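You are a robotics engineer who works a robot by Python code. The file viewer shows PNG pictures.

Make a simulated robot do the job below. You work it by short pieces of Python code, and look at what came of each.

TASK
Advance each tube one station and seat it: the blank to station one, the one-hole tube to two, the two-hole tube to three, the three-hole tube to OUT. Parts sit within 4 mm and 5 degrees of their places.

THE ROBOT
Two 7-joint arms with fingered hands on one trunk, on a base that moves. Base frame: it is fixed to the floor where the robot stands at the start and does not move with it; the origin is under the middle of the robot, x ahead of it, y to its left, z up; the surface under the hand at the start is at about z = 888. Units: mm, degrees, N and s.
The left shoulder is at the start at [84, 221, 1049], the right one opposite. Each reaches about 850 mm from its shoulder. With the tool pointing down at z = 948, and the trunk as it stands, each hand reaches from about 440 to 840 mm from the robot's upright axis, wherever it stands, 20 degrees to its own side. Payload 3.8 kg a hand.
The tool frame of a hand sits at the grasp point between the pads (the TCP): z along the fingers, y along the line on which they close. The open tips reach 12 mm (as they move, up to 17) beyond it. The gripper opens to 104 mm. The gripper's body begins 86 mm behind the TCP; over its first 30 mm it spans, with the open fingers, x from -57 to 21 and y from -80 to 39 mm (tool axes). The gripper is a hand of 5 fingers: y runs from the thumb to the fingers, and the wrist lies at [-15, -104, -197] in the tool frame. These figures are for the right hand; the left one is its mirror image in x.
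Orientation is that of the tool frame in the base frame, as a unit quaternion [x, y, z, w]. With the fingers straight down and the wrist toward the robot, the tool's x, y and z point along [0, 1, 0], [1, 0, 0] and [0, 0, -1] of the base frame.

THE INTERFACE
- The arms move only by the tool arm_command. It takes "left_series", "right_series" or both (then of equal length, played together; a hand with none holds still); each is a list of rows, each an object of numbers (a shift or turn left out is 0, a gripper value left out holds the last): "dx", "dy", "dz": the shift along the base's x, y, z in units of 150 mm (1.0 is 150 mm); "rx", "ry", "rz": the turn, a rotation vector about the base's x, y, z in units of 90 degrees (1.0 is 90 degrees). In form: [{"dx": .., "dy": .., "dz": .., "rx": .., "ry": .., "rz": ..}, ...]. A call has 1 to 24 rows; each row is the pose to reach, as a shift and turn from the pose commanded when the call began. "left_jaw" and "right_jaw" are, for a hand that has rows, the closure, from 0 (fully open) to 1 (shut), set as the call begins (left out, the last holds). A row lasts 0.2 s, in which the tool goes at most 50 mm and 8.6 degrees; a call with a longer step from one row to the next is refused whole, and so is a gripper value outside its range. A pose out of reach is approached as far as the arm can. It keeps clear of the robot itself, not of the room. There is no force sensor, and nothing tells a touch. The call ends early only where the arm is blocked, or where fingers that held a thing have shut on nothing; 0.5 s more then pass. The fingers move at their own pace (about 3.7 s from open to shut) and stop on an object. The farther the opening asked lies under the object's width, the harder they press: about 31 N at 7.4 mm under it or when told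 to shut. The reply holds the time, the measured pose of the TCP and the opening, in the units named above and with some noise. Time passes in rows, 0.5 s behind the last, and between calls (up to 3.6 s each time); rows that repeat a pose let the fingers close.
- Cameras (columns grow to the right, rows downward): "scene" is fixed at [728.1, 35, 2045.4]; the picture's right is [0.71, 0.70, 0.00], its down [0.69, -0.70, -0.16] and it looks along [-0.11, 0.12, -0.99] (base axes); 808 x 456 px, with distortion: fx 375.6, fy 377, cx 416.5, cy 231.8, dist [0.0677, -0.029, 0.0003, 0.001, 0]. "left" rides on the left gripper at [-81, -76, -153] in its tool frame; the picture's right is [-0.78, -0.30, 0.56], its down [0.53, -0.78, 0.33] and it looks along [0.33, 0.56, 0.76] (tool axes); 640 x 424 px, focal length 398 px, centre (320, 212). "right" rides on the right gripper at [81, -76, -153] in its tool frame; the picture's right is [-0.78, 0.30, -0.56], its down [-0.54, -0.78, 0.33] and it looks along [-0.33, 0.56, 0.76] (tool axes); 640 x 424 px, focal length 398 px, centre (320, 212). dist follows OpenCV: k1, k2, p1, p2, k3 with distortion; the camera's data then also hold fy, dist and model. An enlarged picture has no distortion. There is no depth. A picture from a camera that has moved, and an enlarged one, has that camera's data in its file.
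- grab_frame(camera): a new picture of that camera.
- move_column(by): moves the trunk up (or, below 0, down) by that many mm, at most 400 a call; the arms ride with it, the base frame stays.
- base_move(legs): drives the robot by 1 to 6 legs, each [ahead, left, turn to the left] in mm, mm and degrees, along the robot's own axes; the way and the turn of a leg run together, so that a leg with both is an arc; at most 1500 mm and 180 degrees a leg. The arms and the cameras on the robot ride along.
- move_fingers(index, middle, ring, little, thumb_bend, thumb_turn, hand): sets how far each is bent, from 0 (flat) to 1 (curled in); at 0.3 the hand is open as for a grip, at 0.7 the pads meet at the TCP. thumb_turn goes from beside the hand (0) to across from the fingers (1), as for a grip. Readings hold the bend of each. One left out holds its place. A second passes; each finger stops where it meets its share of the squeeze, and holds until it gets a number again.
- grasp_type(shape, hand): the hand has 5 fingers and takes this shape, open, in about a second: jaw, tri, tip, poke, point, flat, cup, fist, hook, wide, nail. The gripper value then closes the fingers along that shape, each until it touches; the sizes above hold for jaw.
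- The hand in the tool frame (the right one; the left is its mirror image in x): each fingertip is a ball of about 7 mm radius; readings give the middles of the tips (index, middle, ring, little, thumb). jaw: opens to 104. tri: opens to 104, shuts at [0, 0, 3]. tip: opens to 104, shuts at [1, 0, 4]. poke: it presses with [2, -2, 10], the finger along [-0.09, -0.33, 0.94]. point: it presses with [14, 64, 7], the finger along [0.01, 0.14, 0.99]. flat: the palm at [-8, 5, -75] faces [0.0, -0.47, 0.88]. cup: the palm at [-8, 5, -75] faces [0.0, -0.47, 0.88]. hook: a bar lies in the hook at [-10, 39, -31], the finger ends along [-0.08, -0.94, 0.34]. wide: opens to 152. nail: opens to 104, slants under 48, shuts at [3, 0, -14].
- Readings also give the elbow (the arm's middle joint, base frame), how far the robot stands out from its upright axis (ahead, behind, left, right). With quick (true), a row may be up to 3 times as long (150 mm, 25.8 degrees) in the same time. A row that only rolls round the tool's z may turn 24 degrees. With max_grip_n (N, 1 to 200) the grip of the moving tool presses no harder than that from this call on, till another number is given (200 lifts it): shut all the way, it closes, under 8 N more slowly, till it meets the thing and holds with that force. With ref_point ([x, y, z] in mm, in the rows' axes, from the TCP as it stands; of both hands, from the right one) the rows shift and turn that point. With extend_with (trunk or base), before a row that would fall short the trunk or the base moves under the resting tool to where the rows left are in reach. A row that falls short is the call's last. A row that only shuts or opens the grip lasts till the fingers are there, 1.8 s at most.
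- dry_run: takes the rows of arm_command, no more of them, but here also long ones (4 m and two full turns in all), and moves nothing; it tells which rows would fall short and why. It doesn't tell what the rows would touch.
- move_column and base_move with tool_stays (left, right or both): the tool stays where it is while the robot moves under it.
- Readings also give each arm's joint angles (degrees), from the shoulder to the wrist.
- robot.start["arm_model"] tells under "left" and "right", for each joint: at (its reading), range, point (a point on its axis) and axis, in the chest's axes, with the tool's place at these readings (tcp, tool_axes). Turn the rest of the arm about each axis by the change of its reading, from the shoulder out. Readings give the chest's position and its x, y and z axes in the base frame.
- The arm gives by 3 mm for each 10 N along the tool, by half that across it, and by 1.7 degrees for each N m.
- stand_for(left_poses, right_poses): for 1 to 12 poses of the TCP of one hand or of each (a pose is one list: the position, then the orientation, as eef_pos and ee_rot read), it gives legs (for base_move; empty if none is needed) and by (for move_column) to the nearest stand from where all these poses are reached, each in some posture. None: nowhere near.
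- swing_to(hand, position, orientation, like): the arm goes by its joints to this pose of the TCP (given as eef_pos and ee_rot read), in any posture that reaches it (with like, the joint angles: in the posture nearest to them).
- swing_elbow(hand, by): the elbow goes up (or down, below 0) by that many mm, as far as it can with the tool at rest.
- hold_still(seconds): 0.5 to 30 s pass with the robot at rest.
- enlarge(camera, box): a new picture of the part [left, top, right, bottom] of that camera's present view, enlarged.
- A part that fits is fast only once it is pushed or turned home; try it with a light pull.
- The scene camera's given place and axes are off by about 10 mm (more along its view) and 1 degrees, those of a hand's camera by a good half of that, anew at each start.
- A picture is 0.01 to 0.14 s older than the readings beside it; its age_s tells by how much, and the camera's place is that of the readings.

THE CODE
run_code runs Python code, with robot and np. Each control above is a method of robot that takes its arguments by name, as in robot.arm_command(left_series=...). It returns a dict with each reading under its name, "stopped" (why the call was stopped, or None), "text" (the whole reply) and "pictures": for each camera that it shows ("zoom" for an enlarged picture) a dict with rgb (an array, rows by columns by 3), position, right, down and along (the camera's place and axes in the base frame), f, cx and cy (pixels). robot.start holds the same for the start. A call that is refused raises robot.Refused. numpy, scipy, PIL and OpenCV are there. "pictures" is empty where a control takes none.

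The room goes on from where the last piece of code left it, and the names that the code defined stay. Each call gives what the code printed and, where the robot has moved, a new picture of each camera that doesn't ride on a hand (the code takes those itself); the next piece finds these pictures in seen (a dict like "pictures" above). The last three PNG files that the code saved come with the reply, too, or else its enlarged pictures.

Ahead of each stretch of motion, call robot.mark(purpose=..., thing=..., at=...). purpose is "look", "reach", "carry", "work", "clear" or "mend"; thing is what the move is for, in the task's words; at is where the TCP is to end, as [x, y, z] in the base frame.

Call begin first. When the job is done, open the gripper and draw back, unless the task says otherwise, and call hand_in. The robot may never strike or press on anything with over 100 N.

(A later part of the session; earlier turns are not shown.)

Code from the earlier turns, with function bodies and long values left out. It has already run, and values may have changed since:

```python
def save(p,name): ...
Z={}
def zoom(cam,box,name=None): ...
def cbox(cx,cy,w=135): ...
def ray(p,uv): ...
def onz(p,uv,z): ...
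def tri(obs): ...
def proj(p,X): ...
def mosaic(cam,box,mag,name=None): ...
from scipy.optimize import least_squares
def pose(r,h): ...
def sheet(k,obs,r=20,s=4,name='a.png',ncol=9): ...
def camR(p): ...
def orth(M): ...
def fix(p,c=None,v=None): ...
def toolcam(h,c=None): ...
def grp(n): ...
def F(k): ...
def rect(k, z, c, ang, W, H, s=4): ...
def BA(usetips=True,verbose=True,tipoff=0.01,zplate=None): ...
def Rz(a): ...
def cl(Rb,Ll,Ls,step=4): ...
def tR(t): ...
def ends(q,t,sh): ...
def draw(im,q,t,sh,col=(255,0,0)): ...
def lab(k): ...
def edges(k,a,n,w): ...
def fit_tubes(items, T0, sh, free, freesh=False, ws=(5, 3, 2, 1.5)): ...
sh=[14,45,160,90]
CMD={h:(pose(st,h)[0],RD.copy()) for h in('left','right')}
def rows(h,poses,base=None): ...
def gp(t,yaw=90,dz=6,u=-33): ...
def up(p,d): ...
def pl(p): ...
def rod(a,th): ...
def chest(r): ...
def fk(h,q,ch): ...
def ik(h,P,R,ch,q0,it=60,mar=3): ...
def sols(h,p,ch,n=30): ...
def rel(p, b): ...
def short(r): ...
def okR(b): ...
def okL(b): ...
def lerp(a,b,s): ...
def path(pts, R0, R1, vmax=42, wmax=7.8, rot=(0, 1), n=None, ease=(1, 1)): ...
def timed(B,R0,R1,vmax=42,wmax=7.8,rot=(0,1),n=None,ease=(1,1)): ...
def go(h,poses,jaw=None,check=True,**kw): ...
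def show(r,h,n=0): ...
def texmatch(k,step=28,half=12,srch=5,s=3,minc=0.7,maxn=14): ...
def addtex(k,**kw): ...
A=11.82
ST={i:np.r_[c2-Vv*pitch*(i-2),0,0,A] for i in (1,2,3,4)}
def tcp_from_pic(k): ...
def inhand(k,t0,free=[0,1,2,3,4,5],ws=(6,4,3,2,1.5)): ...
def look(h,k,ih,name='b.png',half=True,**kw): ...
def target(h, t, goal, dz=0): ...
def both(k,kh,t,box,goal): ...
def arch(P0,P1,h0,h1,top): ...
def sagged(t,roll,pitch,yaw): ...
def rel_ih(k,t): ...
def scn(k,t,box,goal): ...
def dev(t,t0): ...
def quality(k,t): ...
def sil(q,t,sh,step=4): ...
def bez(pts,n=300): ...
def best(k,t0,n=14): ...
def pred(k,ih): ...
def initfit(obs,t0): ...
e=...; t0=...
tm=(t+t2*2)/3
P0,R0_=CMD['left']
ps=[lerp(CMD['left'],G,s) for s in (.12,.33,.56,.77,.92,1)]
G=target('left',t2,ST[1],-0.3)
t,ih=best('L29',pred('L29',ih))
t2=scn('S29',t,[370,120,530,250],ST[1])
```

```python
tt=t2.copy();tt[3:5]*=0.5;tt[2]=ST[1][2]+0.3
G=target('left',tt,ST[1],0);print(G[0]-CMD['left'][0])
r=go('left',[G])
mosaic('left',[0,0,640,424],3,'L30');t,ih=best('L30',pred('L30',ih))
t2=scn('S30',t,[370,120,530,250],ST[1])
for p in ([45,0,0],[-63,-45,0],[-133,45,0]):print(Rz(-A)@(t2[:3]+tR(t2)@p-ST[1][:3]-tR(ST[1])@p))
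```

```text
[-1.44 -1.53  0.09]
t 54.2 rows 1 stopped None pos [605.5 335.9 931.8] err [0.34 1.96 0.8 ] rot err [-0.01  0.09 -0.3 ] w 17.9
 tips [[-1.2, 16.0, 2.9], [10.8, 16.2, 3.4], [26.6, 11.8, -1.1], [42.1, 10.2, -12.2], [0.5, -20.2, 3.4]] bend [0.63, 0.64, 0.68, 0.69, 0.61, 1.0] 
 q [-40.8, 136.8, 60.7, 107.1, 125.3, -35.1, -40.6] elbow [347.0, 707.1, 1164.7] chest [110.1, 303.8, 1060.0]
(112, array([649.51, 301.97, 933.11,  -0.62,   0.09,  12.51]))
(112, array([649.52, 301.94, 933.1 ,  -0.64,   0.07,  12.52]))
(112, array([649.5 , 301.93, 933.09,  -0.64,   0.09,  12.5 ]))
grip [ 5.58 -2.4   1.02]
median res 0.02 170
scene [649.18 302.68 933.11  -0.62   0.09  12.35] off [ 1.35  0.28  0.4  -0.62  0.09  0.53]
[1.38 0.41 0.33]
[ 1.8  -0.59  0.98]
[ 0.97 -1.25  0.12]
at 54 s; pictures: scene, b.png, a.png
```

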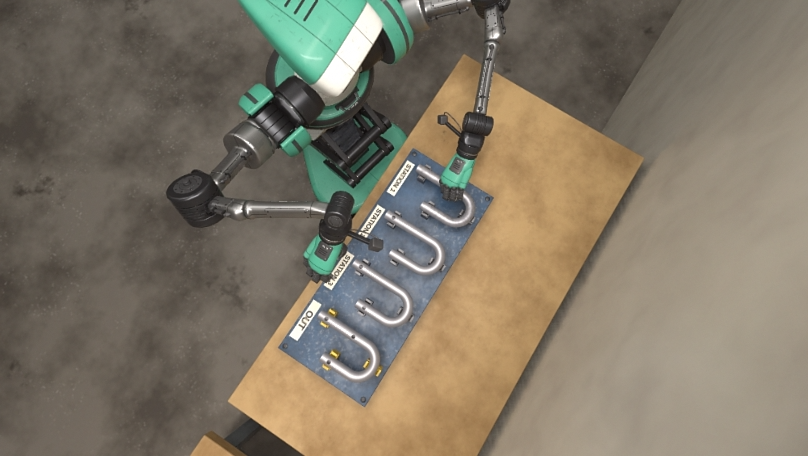

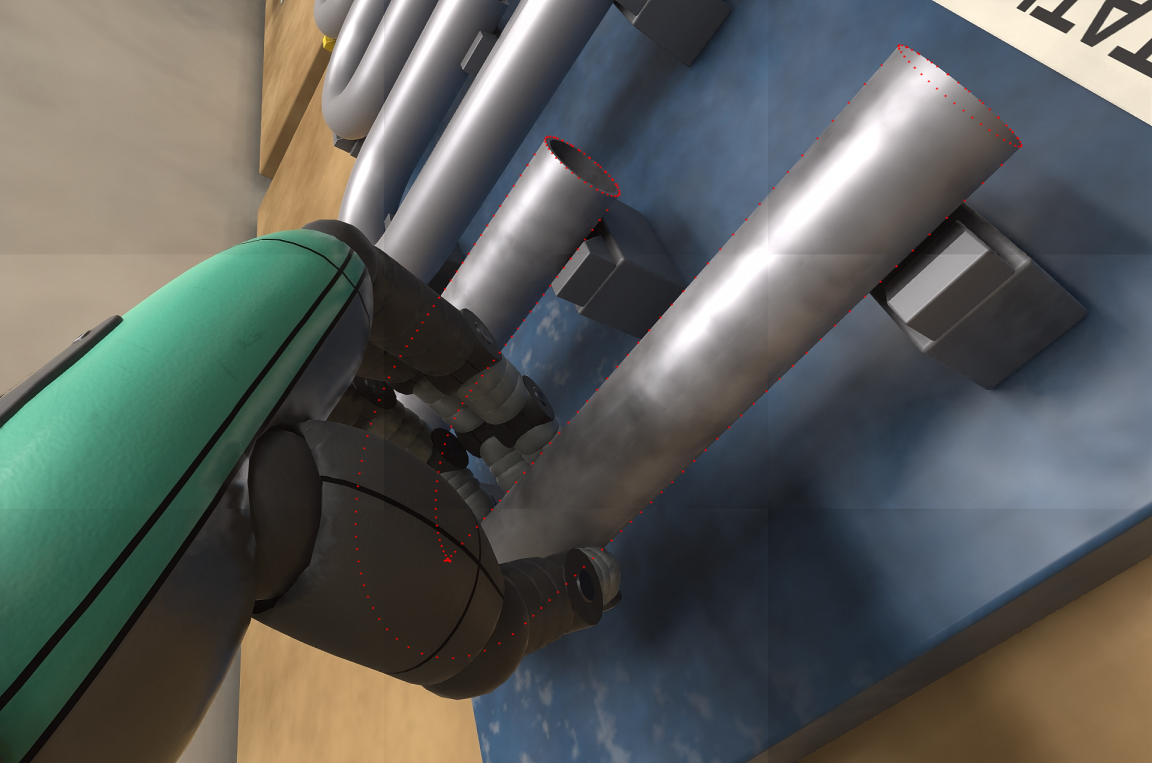

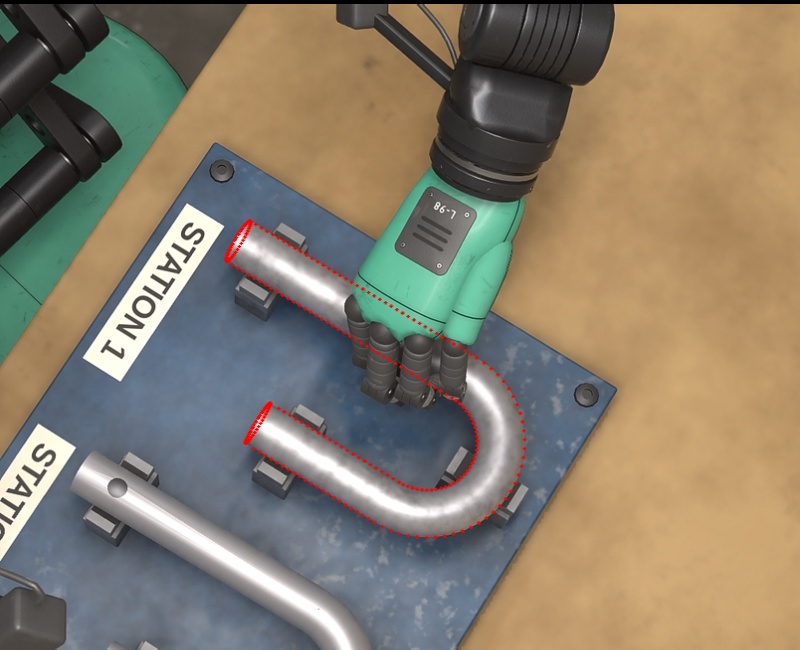

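```python
PKL=np.array([500,520,1070.])
robot.mark(purpose='clear',thing='the blank',at=[float(a) for a in PKL])
r=go('left',[CMD['left']],jaw=0.5,check=False)
mosaic('left',[0,0,640,424],3,'L31');t,_=best('L31',pred('L31',ih),n=6)
t2=scn('S31',ST[1],[370,120,530,250],ST[1]);print(dev(t2,ST[1]))
assert r['left_gripper_width']>45 and dev(t2,ST[1]).max()<3.6
P0,R0_=CMD['left'];a=P0+[0,0,34]
ps=timed(np.vstack([P0,bez([a,a+[0,0,80],PKL])]),R0_,R0_,vmax=42,ease=(1.2,1))
r=go('left',ps)
mosaic('scene',[265,125,515,420],6,'SF')
im=Z['SF']['rgb'].copy()
REF={i:fit_tubes([(9,'S0')],{9:ST[i]},sh,{9:[0,1,5]},ws=(3,2,1.5))[0][9] for i in (1,2,3)};REF[4]=ST[4]
for i in (1,2,3,4):
    tf=fit_tubes([(9,'SF')],{9:ST[i]},sh,{9:[0,1,5]},ws=(5,3,2,1.5))[0][9];print(i,tf-REF[i],dev(tf,REF[i]),quality('SF',tf));draw(im,F('SF'),ST[i],sh)
save(im,'a.png')
```

```text
t 55.8 rows 1 stopped None pos [602.5 335.  931.5] err [-2.66  1.06  0.5 ] rot err [ 0.07  0.11 -0.06] w 51.8
 tips [[-5.8, 32.9, 4.0], [10.6, 33.2, 3.9], [26.6, 31.9, -0.1], [41.7, 36.9, -11.9], [0.0, -34.4, 3.0]] bend [0.5, 0.5, 0.5, 0.5, 0.5, 1.0] 
 q [-40.8, 136.7, 60.5, 107.4, 125.1, -34.8, -40.3] elbow [347.5, 704.5, 1165.9] chest [109.8, 303.6, 1060.0]
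(115, array([649.45, 301.73, 933.82,  -0.07,  -0.29,  12.1 ]))
(115, array([649.44, 301.68, 933.77,  -0.08,  -0.26,  12.07]))
(115, array([649.45, 301.71, 933.81,  -0.07,  -0.29,  12.09]))
grip [ 6.54 -2.2   0.32]
median res 0.02 174
scene [648.57 302.22 932.71   0.     0.    12.03] off [ 0.74 -0.19  0.    0.    0.    0.21]
[1.06 0.8  0.76 0.71 0.7  0.83 1.08]
t 58.2 rows 10 stopped None pos [ 498.7  520.5 1071.1] err [-1.3  0.5  1.1] rot err [-0.03 -0.01 -0.07] w 51.8
 tips [[-5.8, 32.9, 4.0], [10.6, 33.2, 3.9], [26.5, 34.8, -0.5], [41.7, 36.9, -11.9], [0.0, -34.4, 3.0]] bend [0.5, 0.5, 0.5, 0.5, 0.5, 1.0] 
 q [-18.7, 100.4, 66.6, 116.1, 133.2, -72.8, -47.3] elbow [200.1, 808.0, 1109.4] chest [109.9, 303.5, 1060.0]
median res 0.04 207
median res 0.25 194
median res 0.27 200
median res 0.02 206
1 [ 0.95 -0.29  0.    0.    0.    0.22] [1.29 1.03 0.99 0.92 0.9  1.05 1.32] 200
median res 0.21 193
2 [0.38 2.25 0.   0.   0.   1.21] [1.28 1.57 2.28 3.19 3.47 3.19 1.82] 171
median res 0.25 201
3 [0.02 0.87 0.   0.   0.   0.68] [1.12 0.47 0.87 1.4  1.57 1.36 0.78] 149
median res 0.24 207
4 [0.05 0.3  0.   0.   0.   0.53] [1.23 0.04 0.31 0.71 0.84 0.71 0.76] 165
at 58 s; pictures: scene, b.png, a.png
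```

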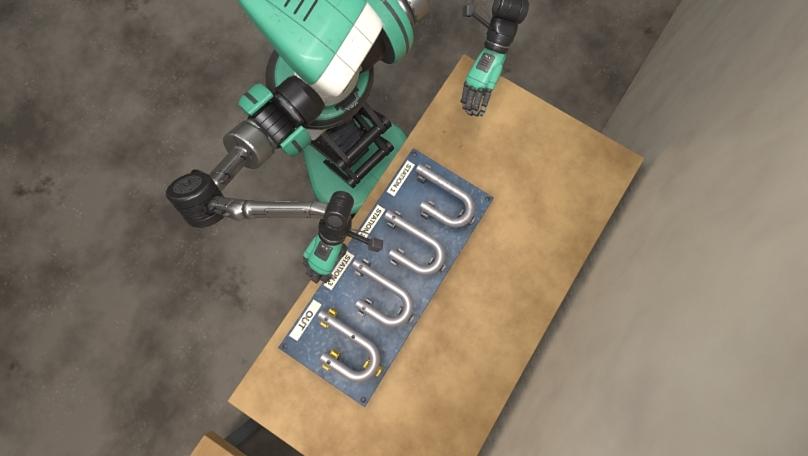

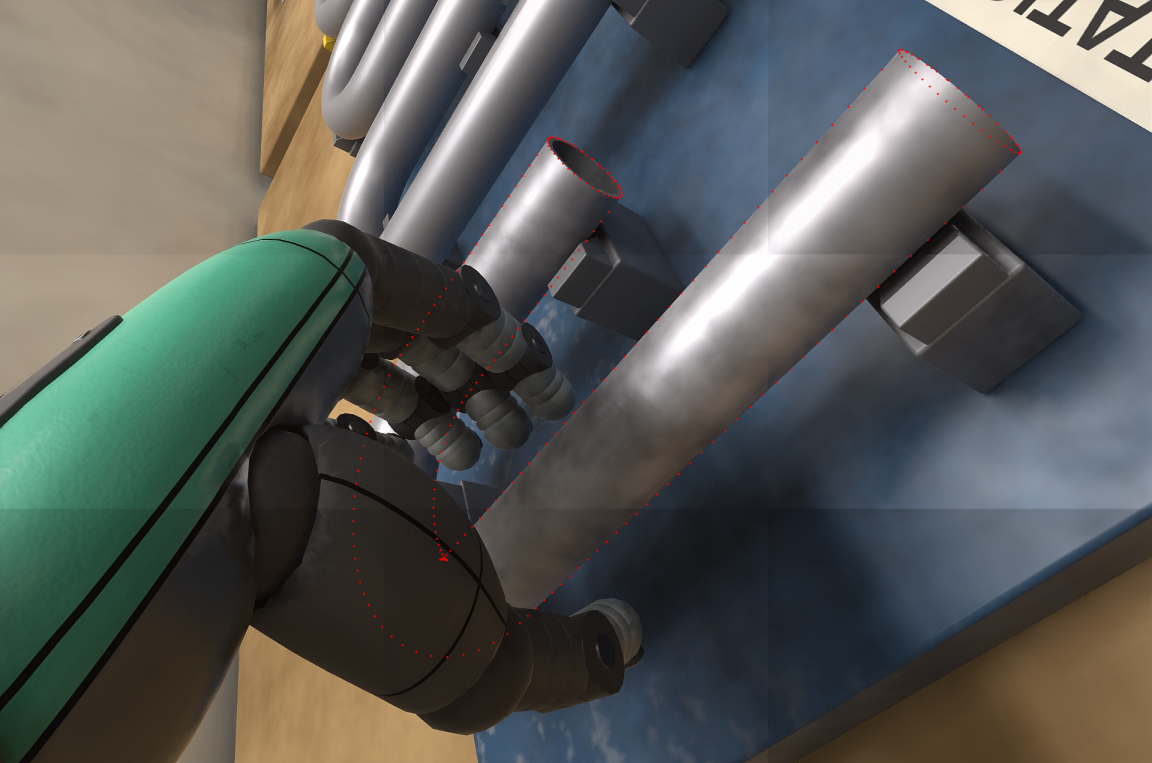

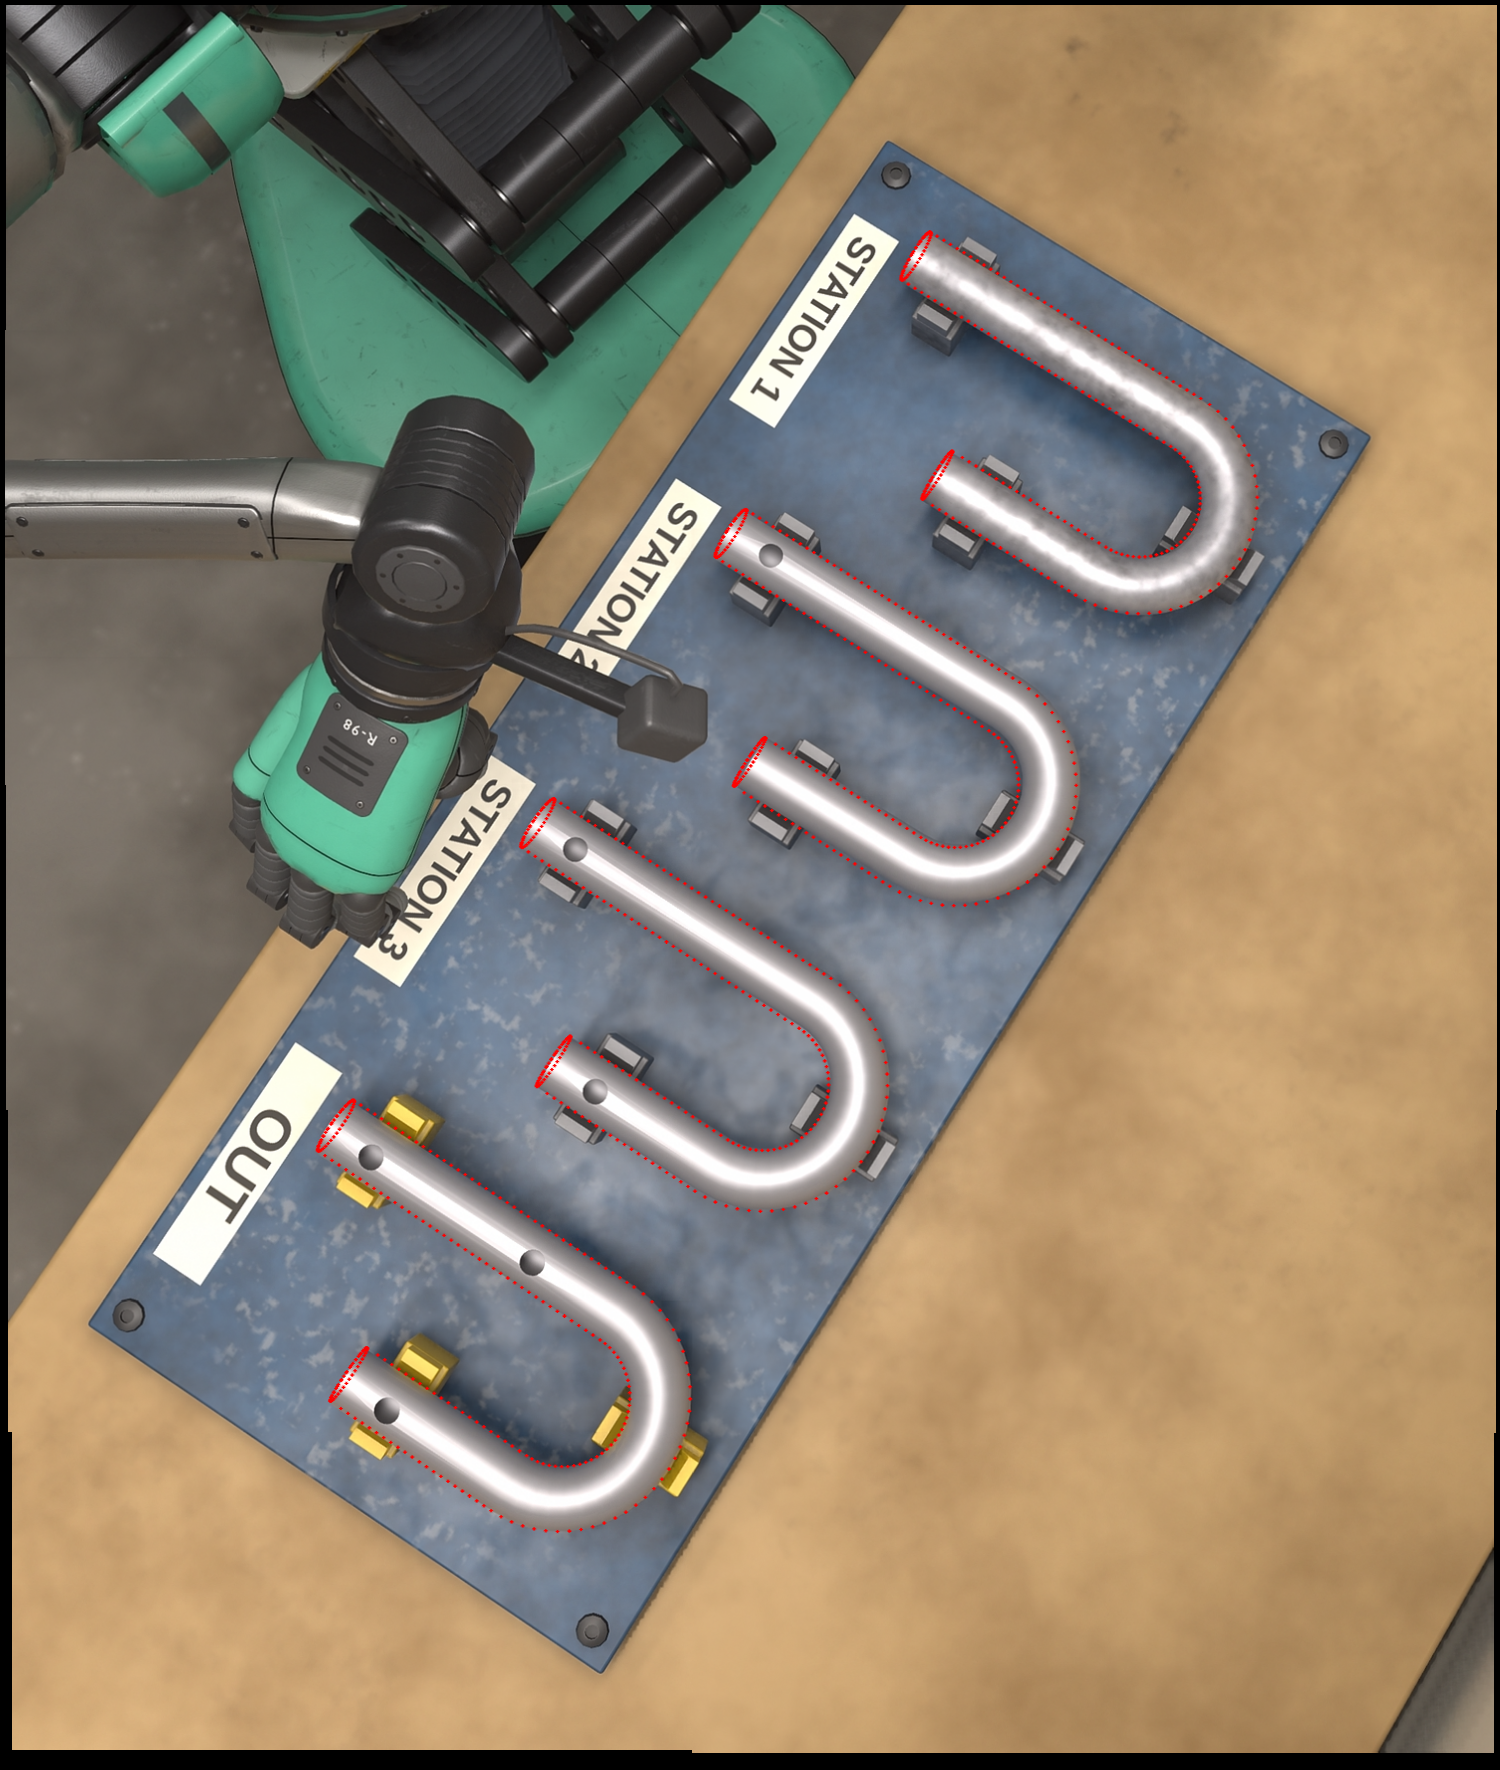

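Request:
hand_in()

```text
Handed in.
```

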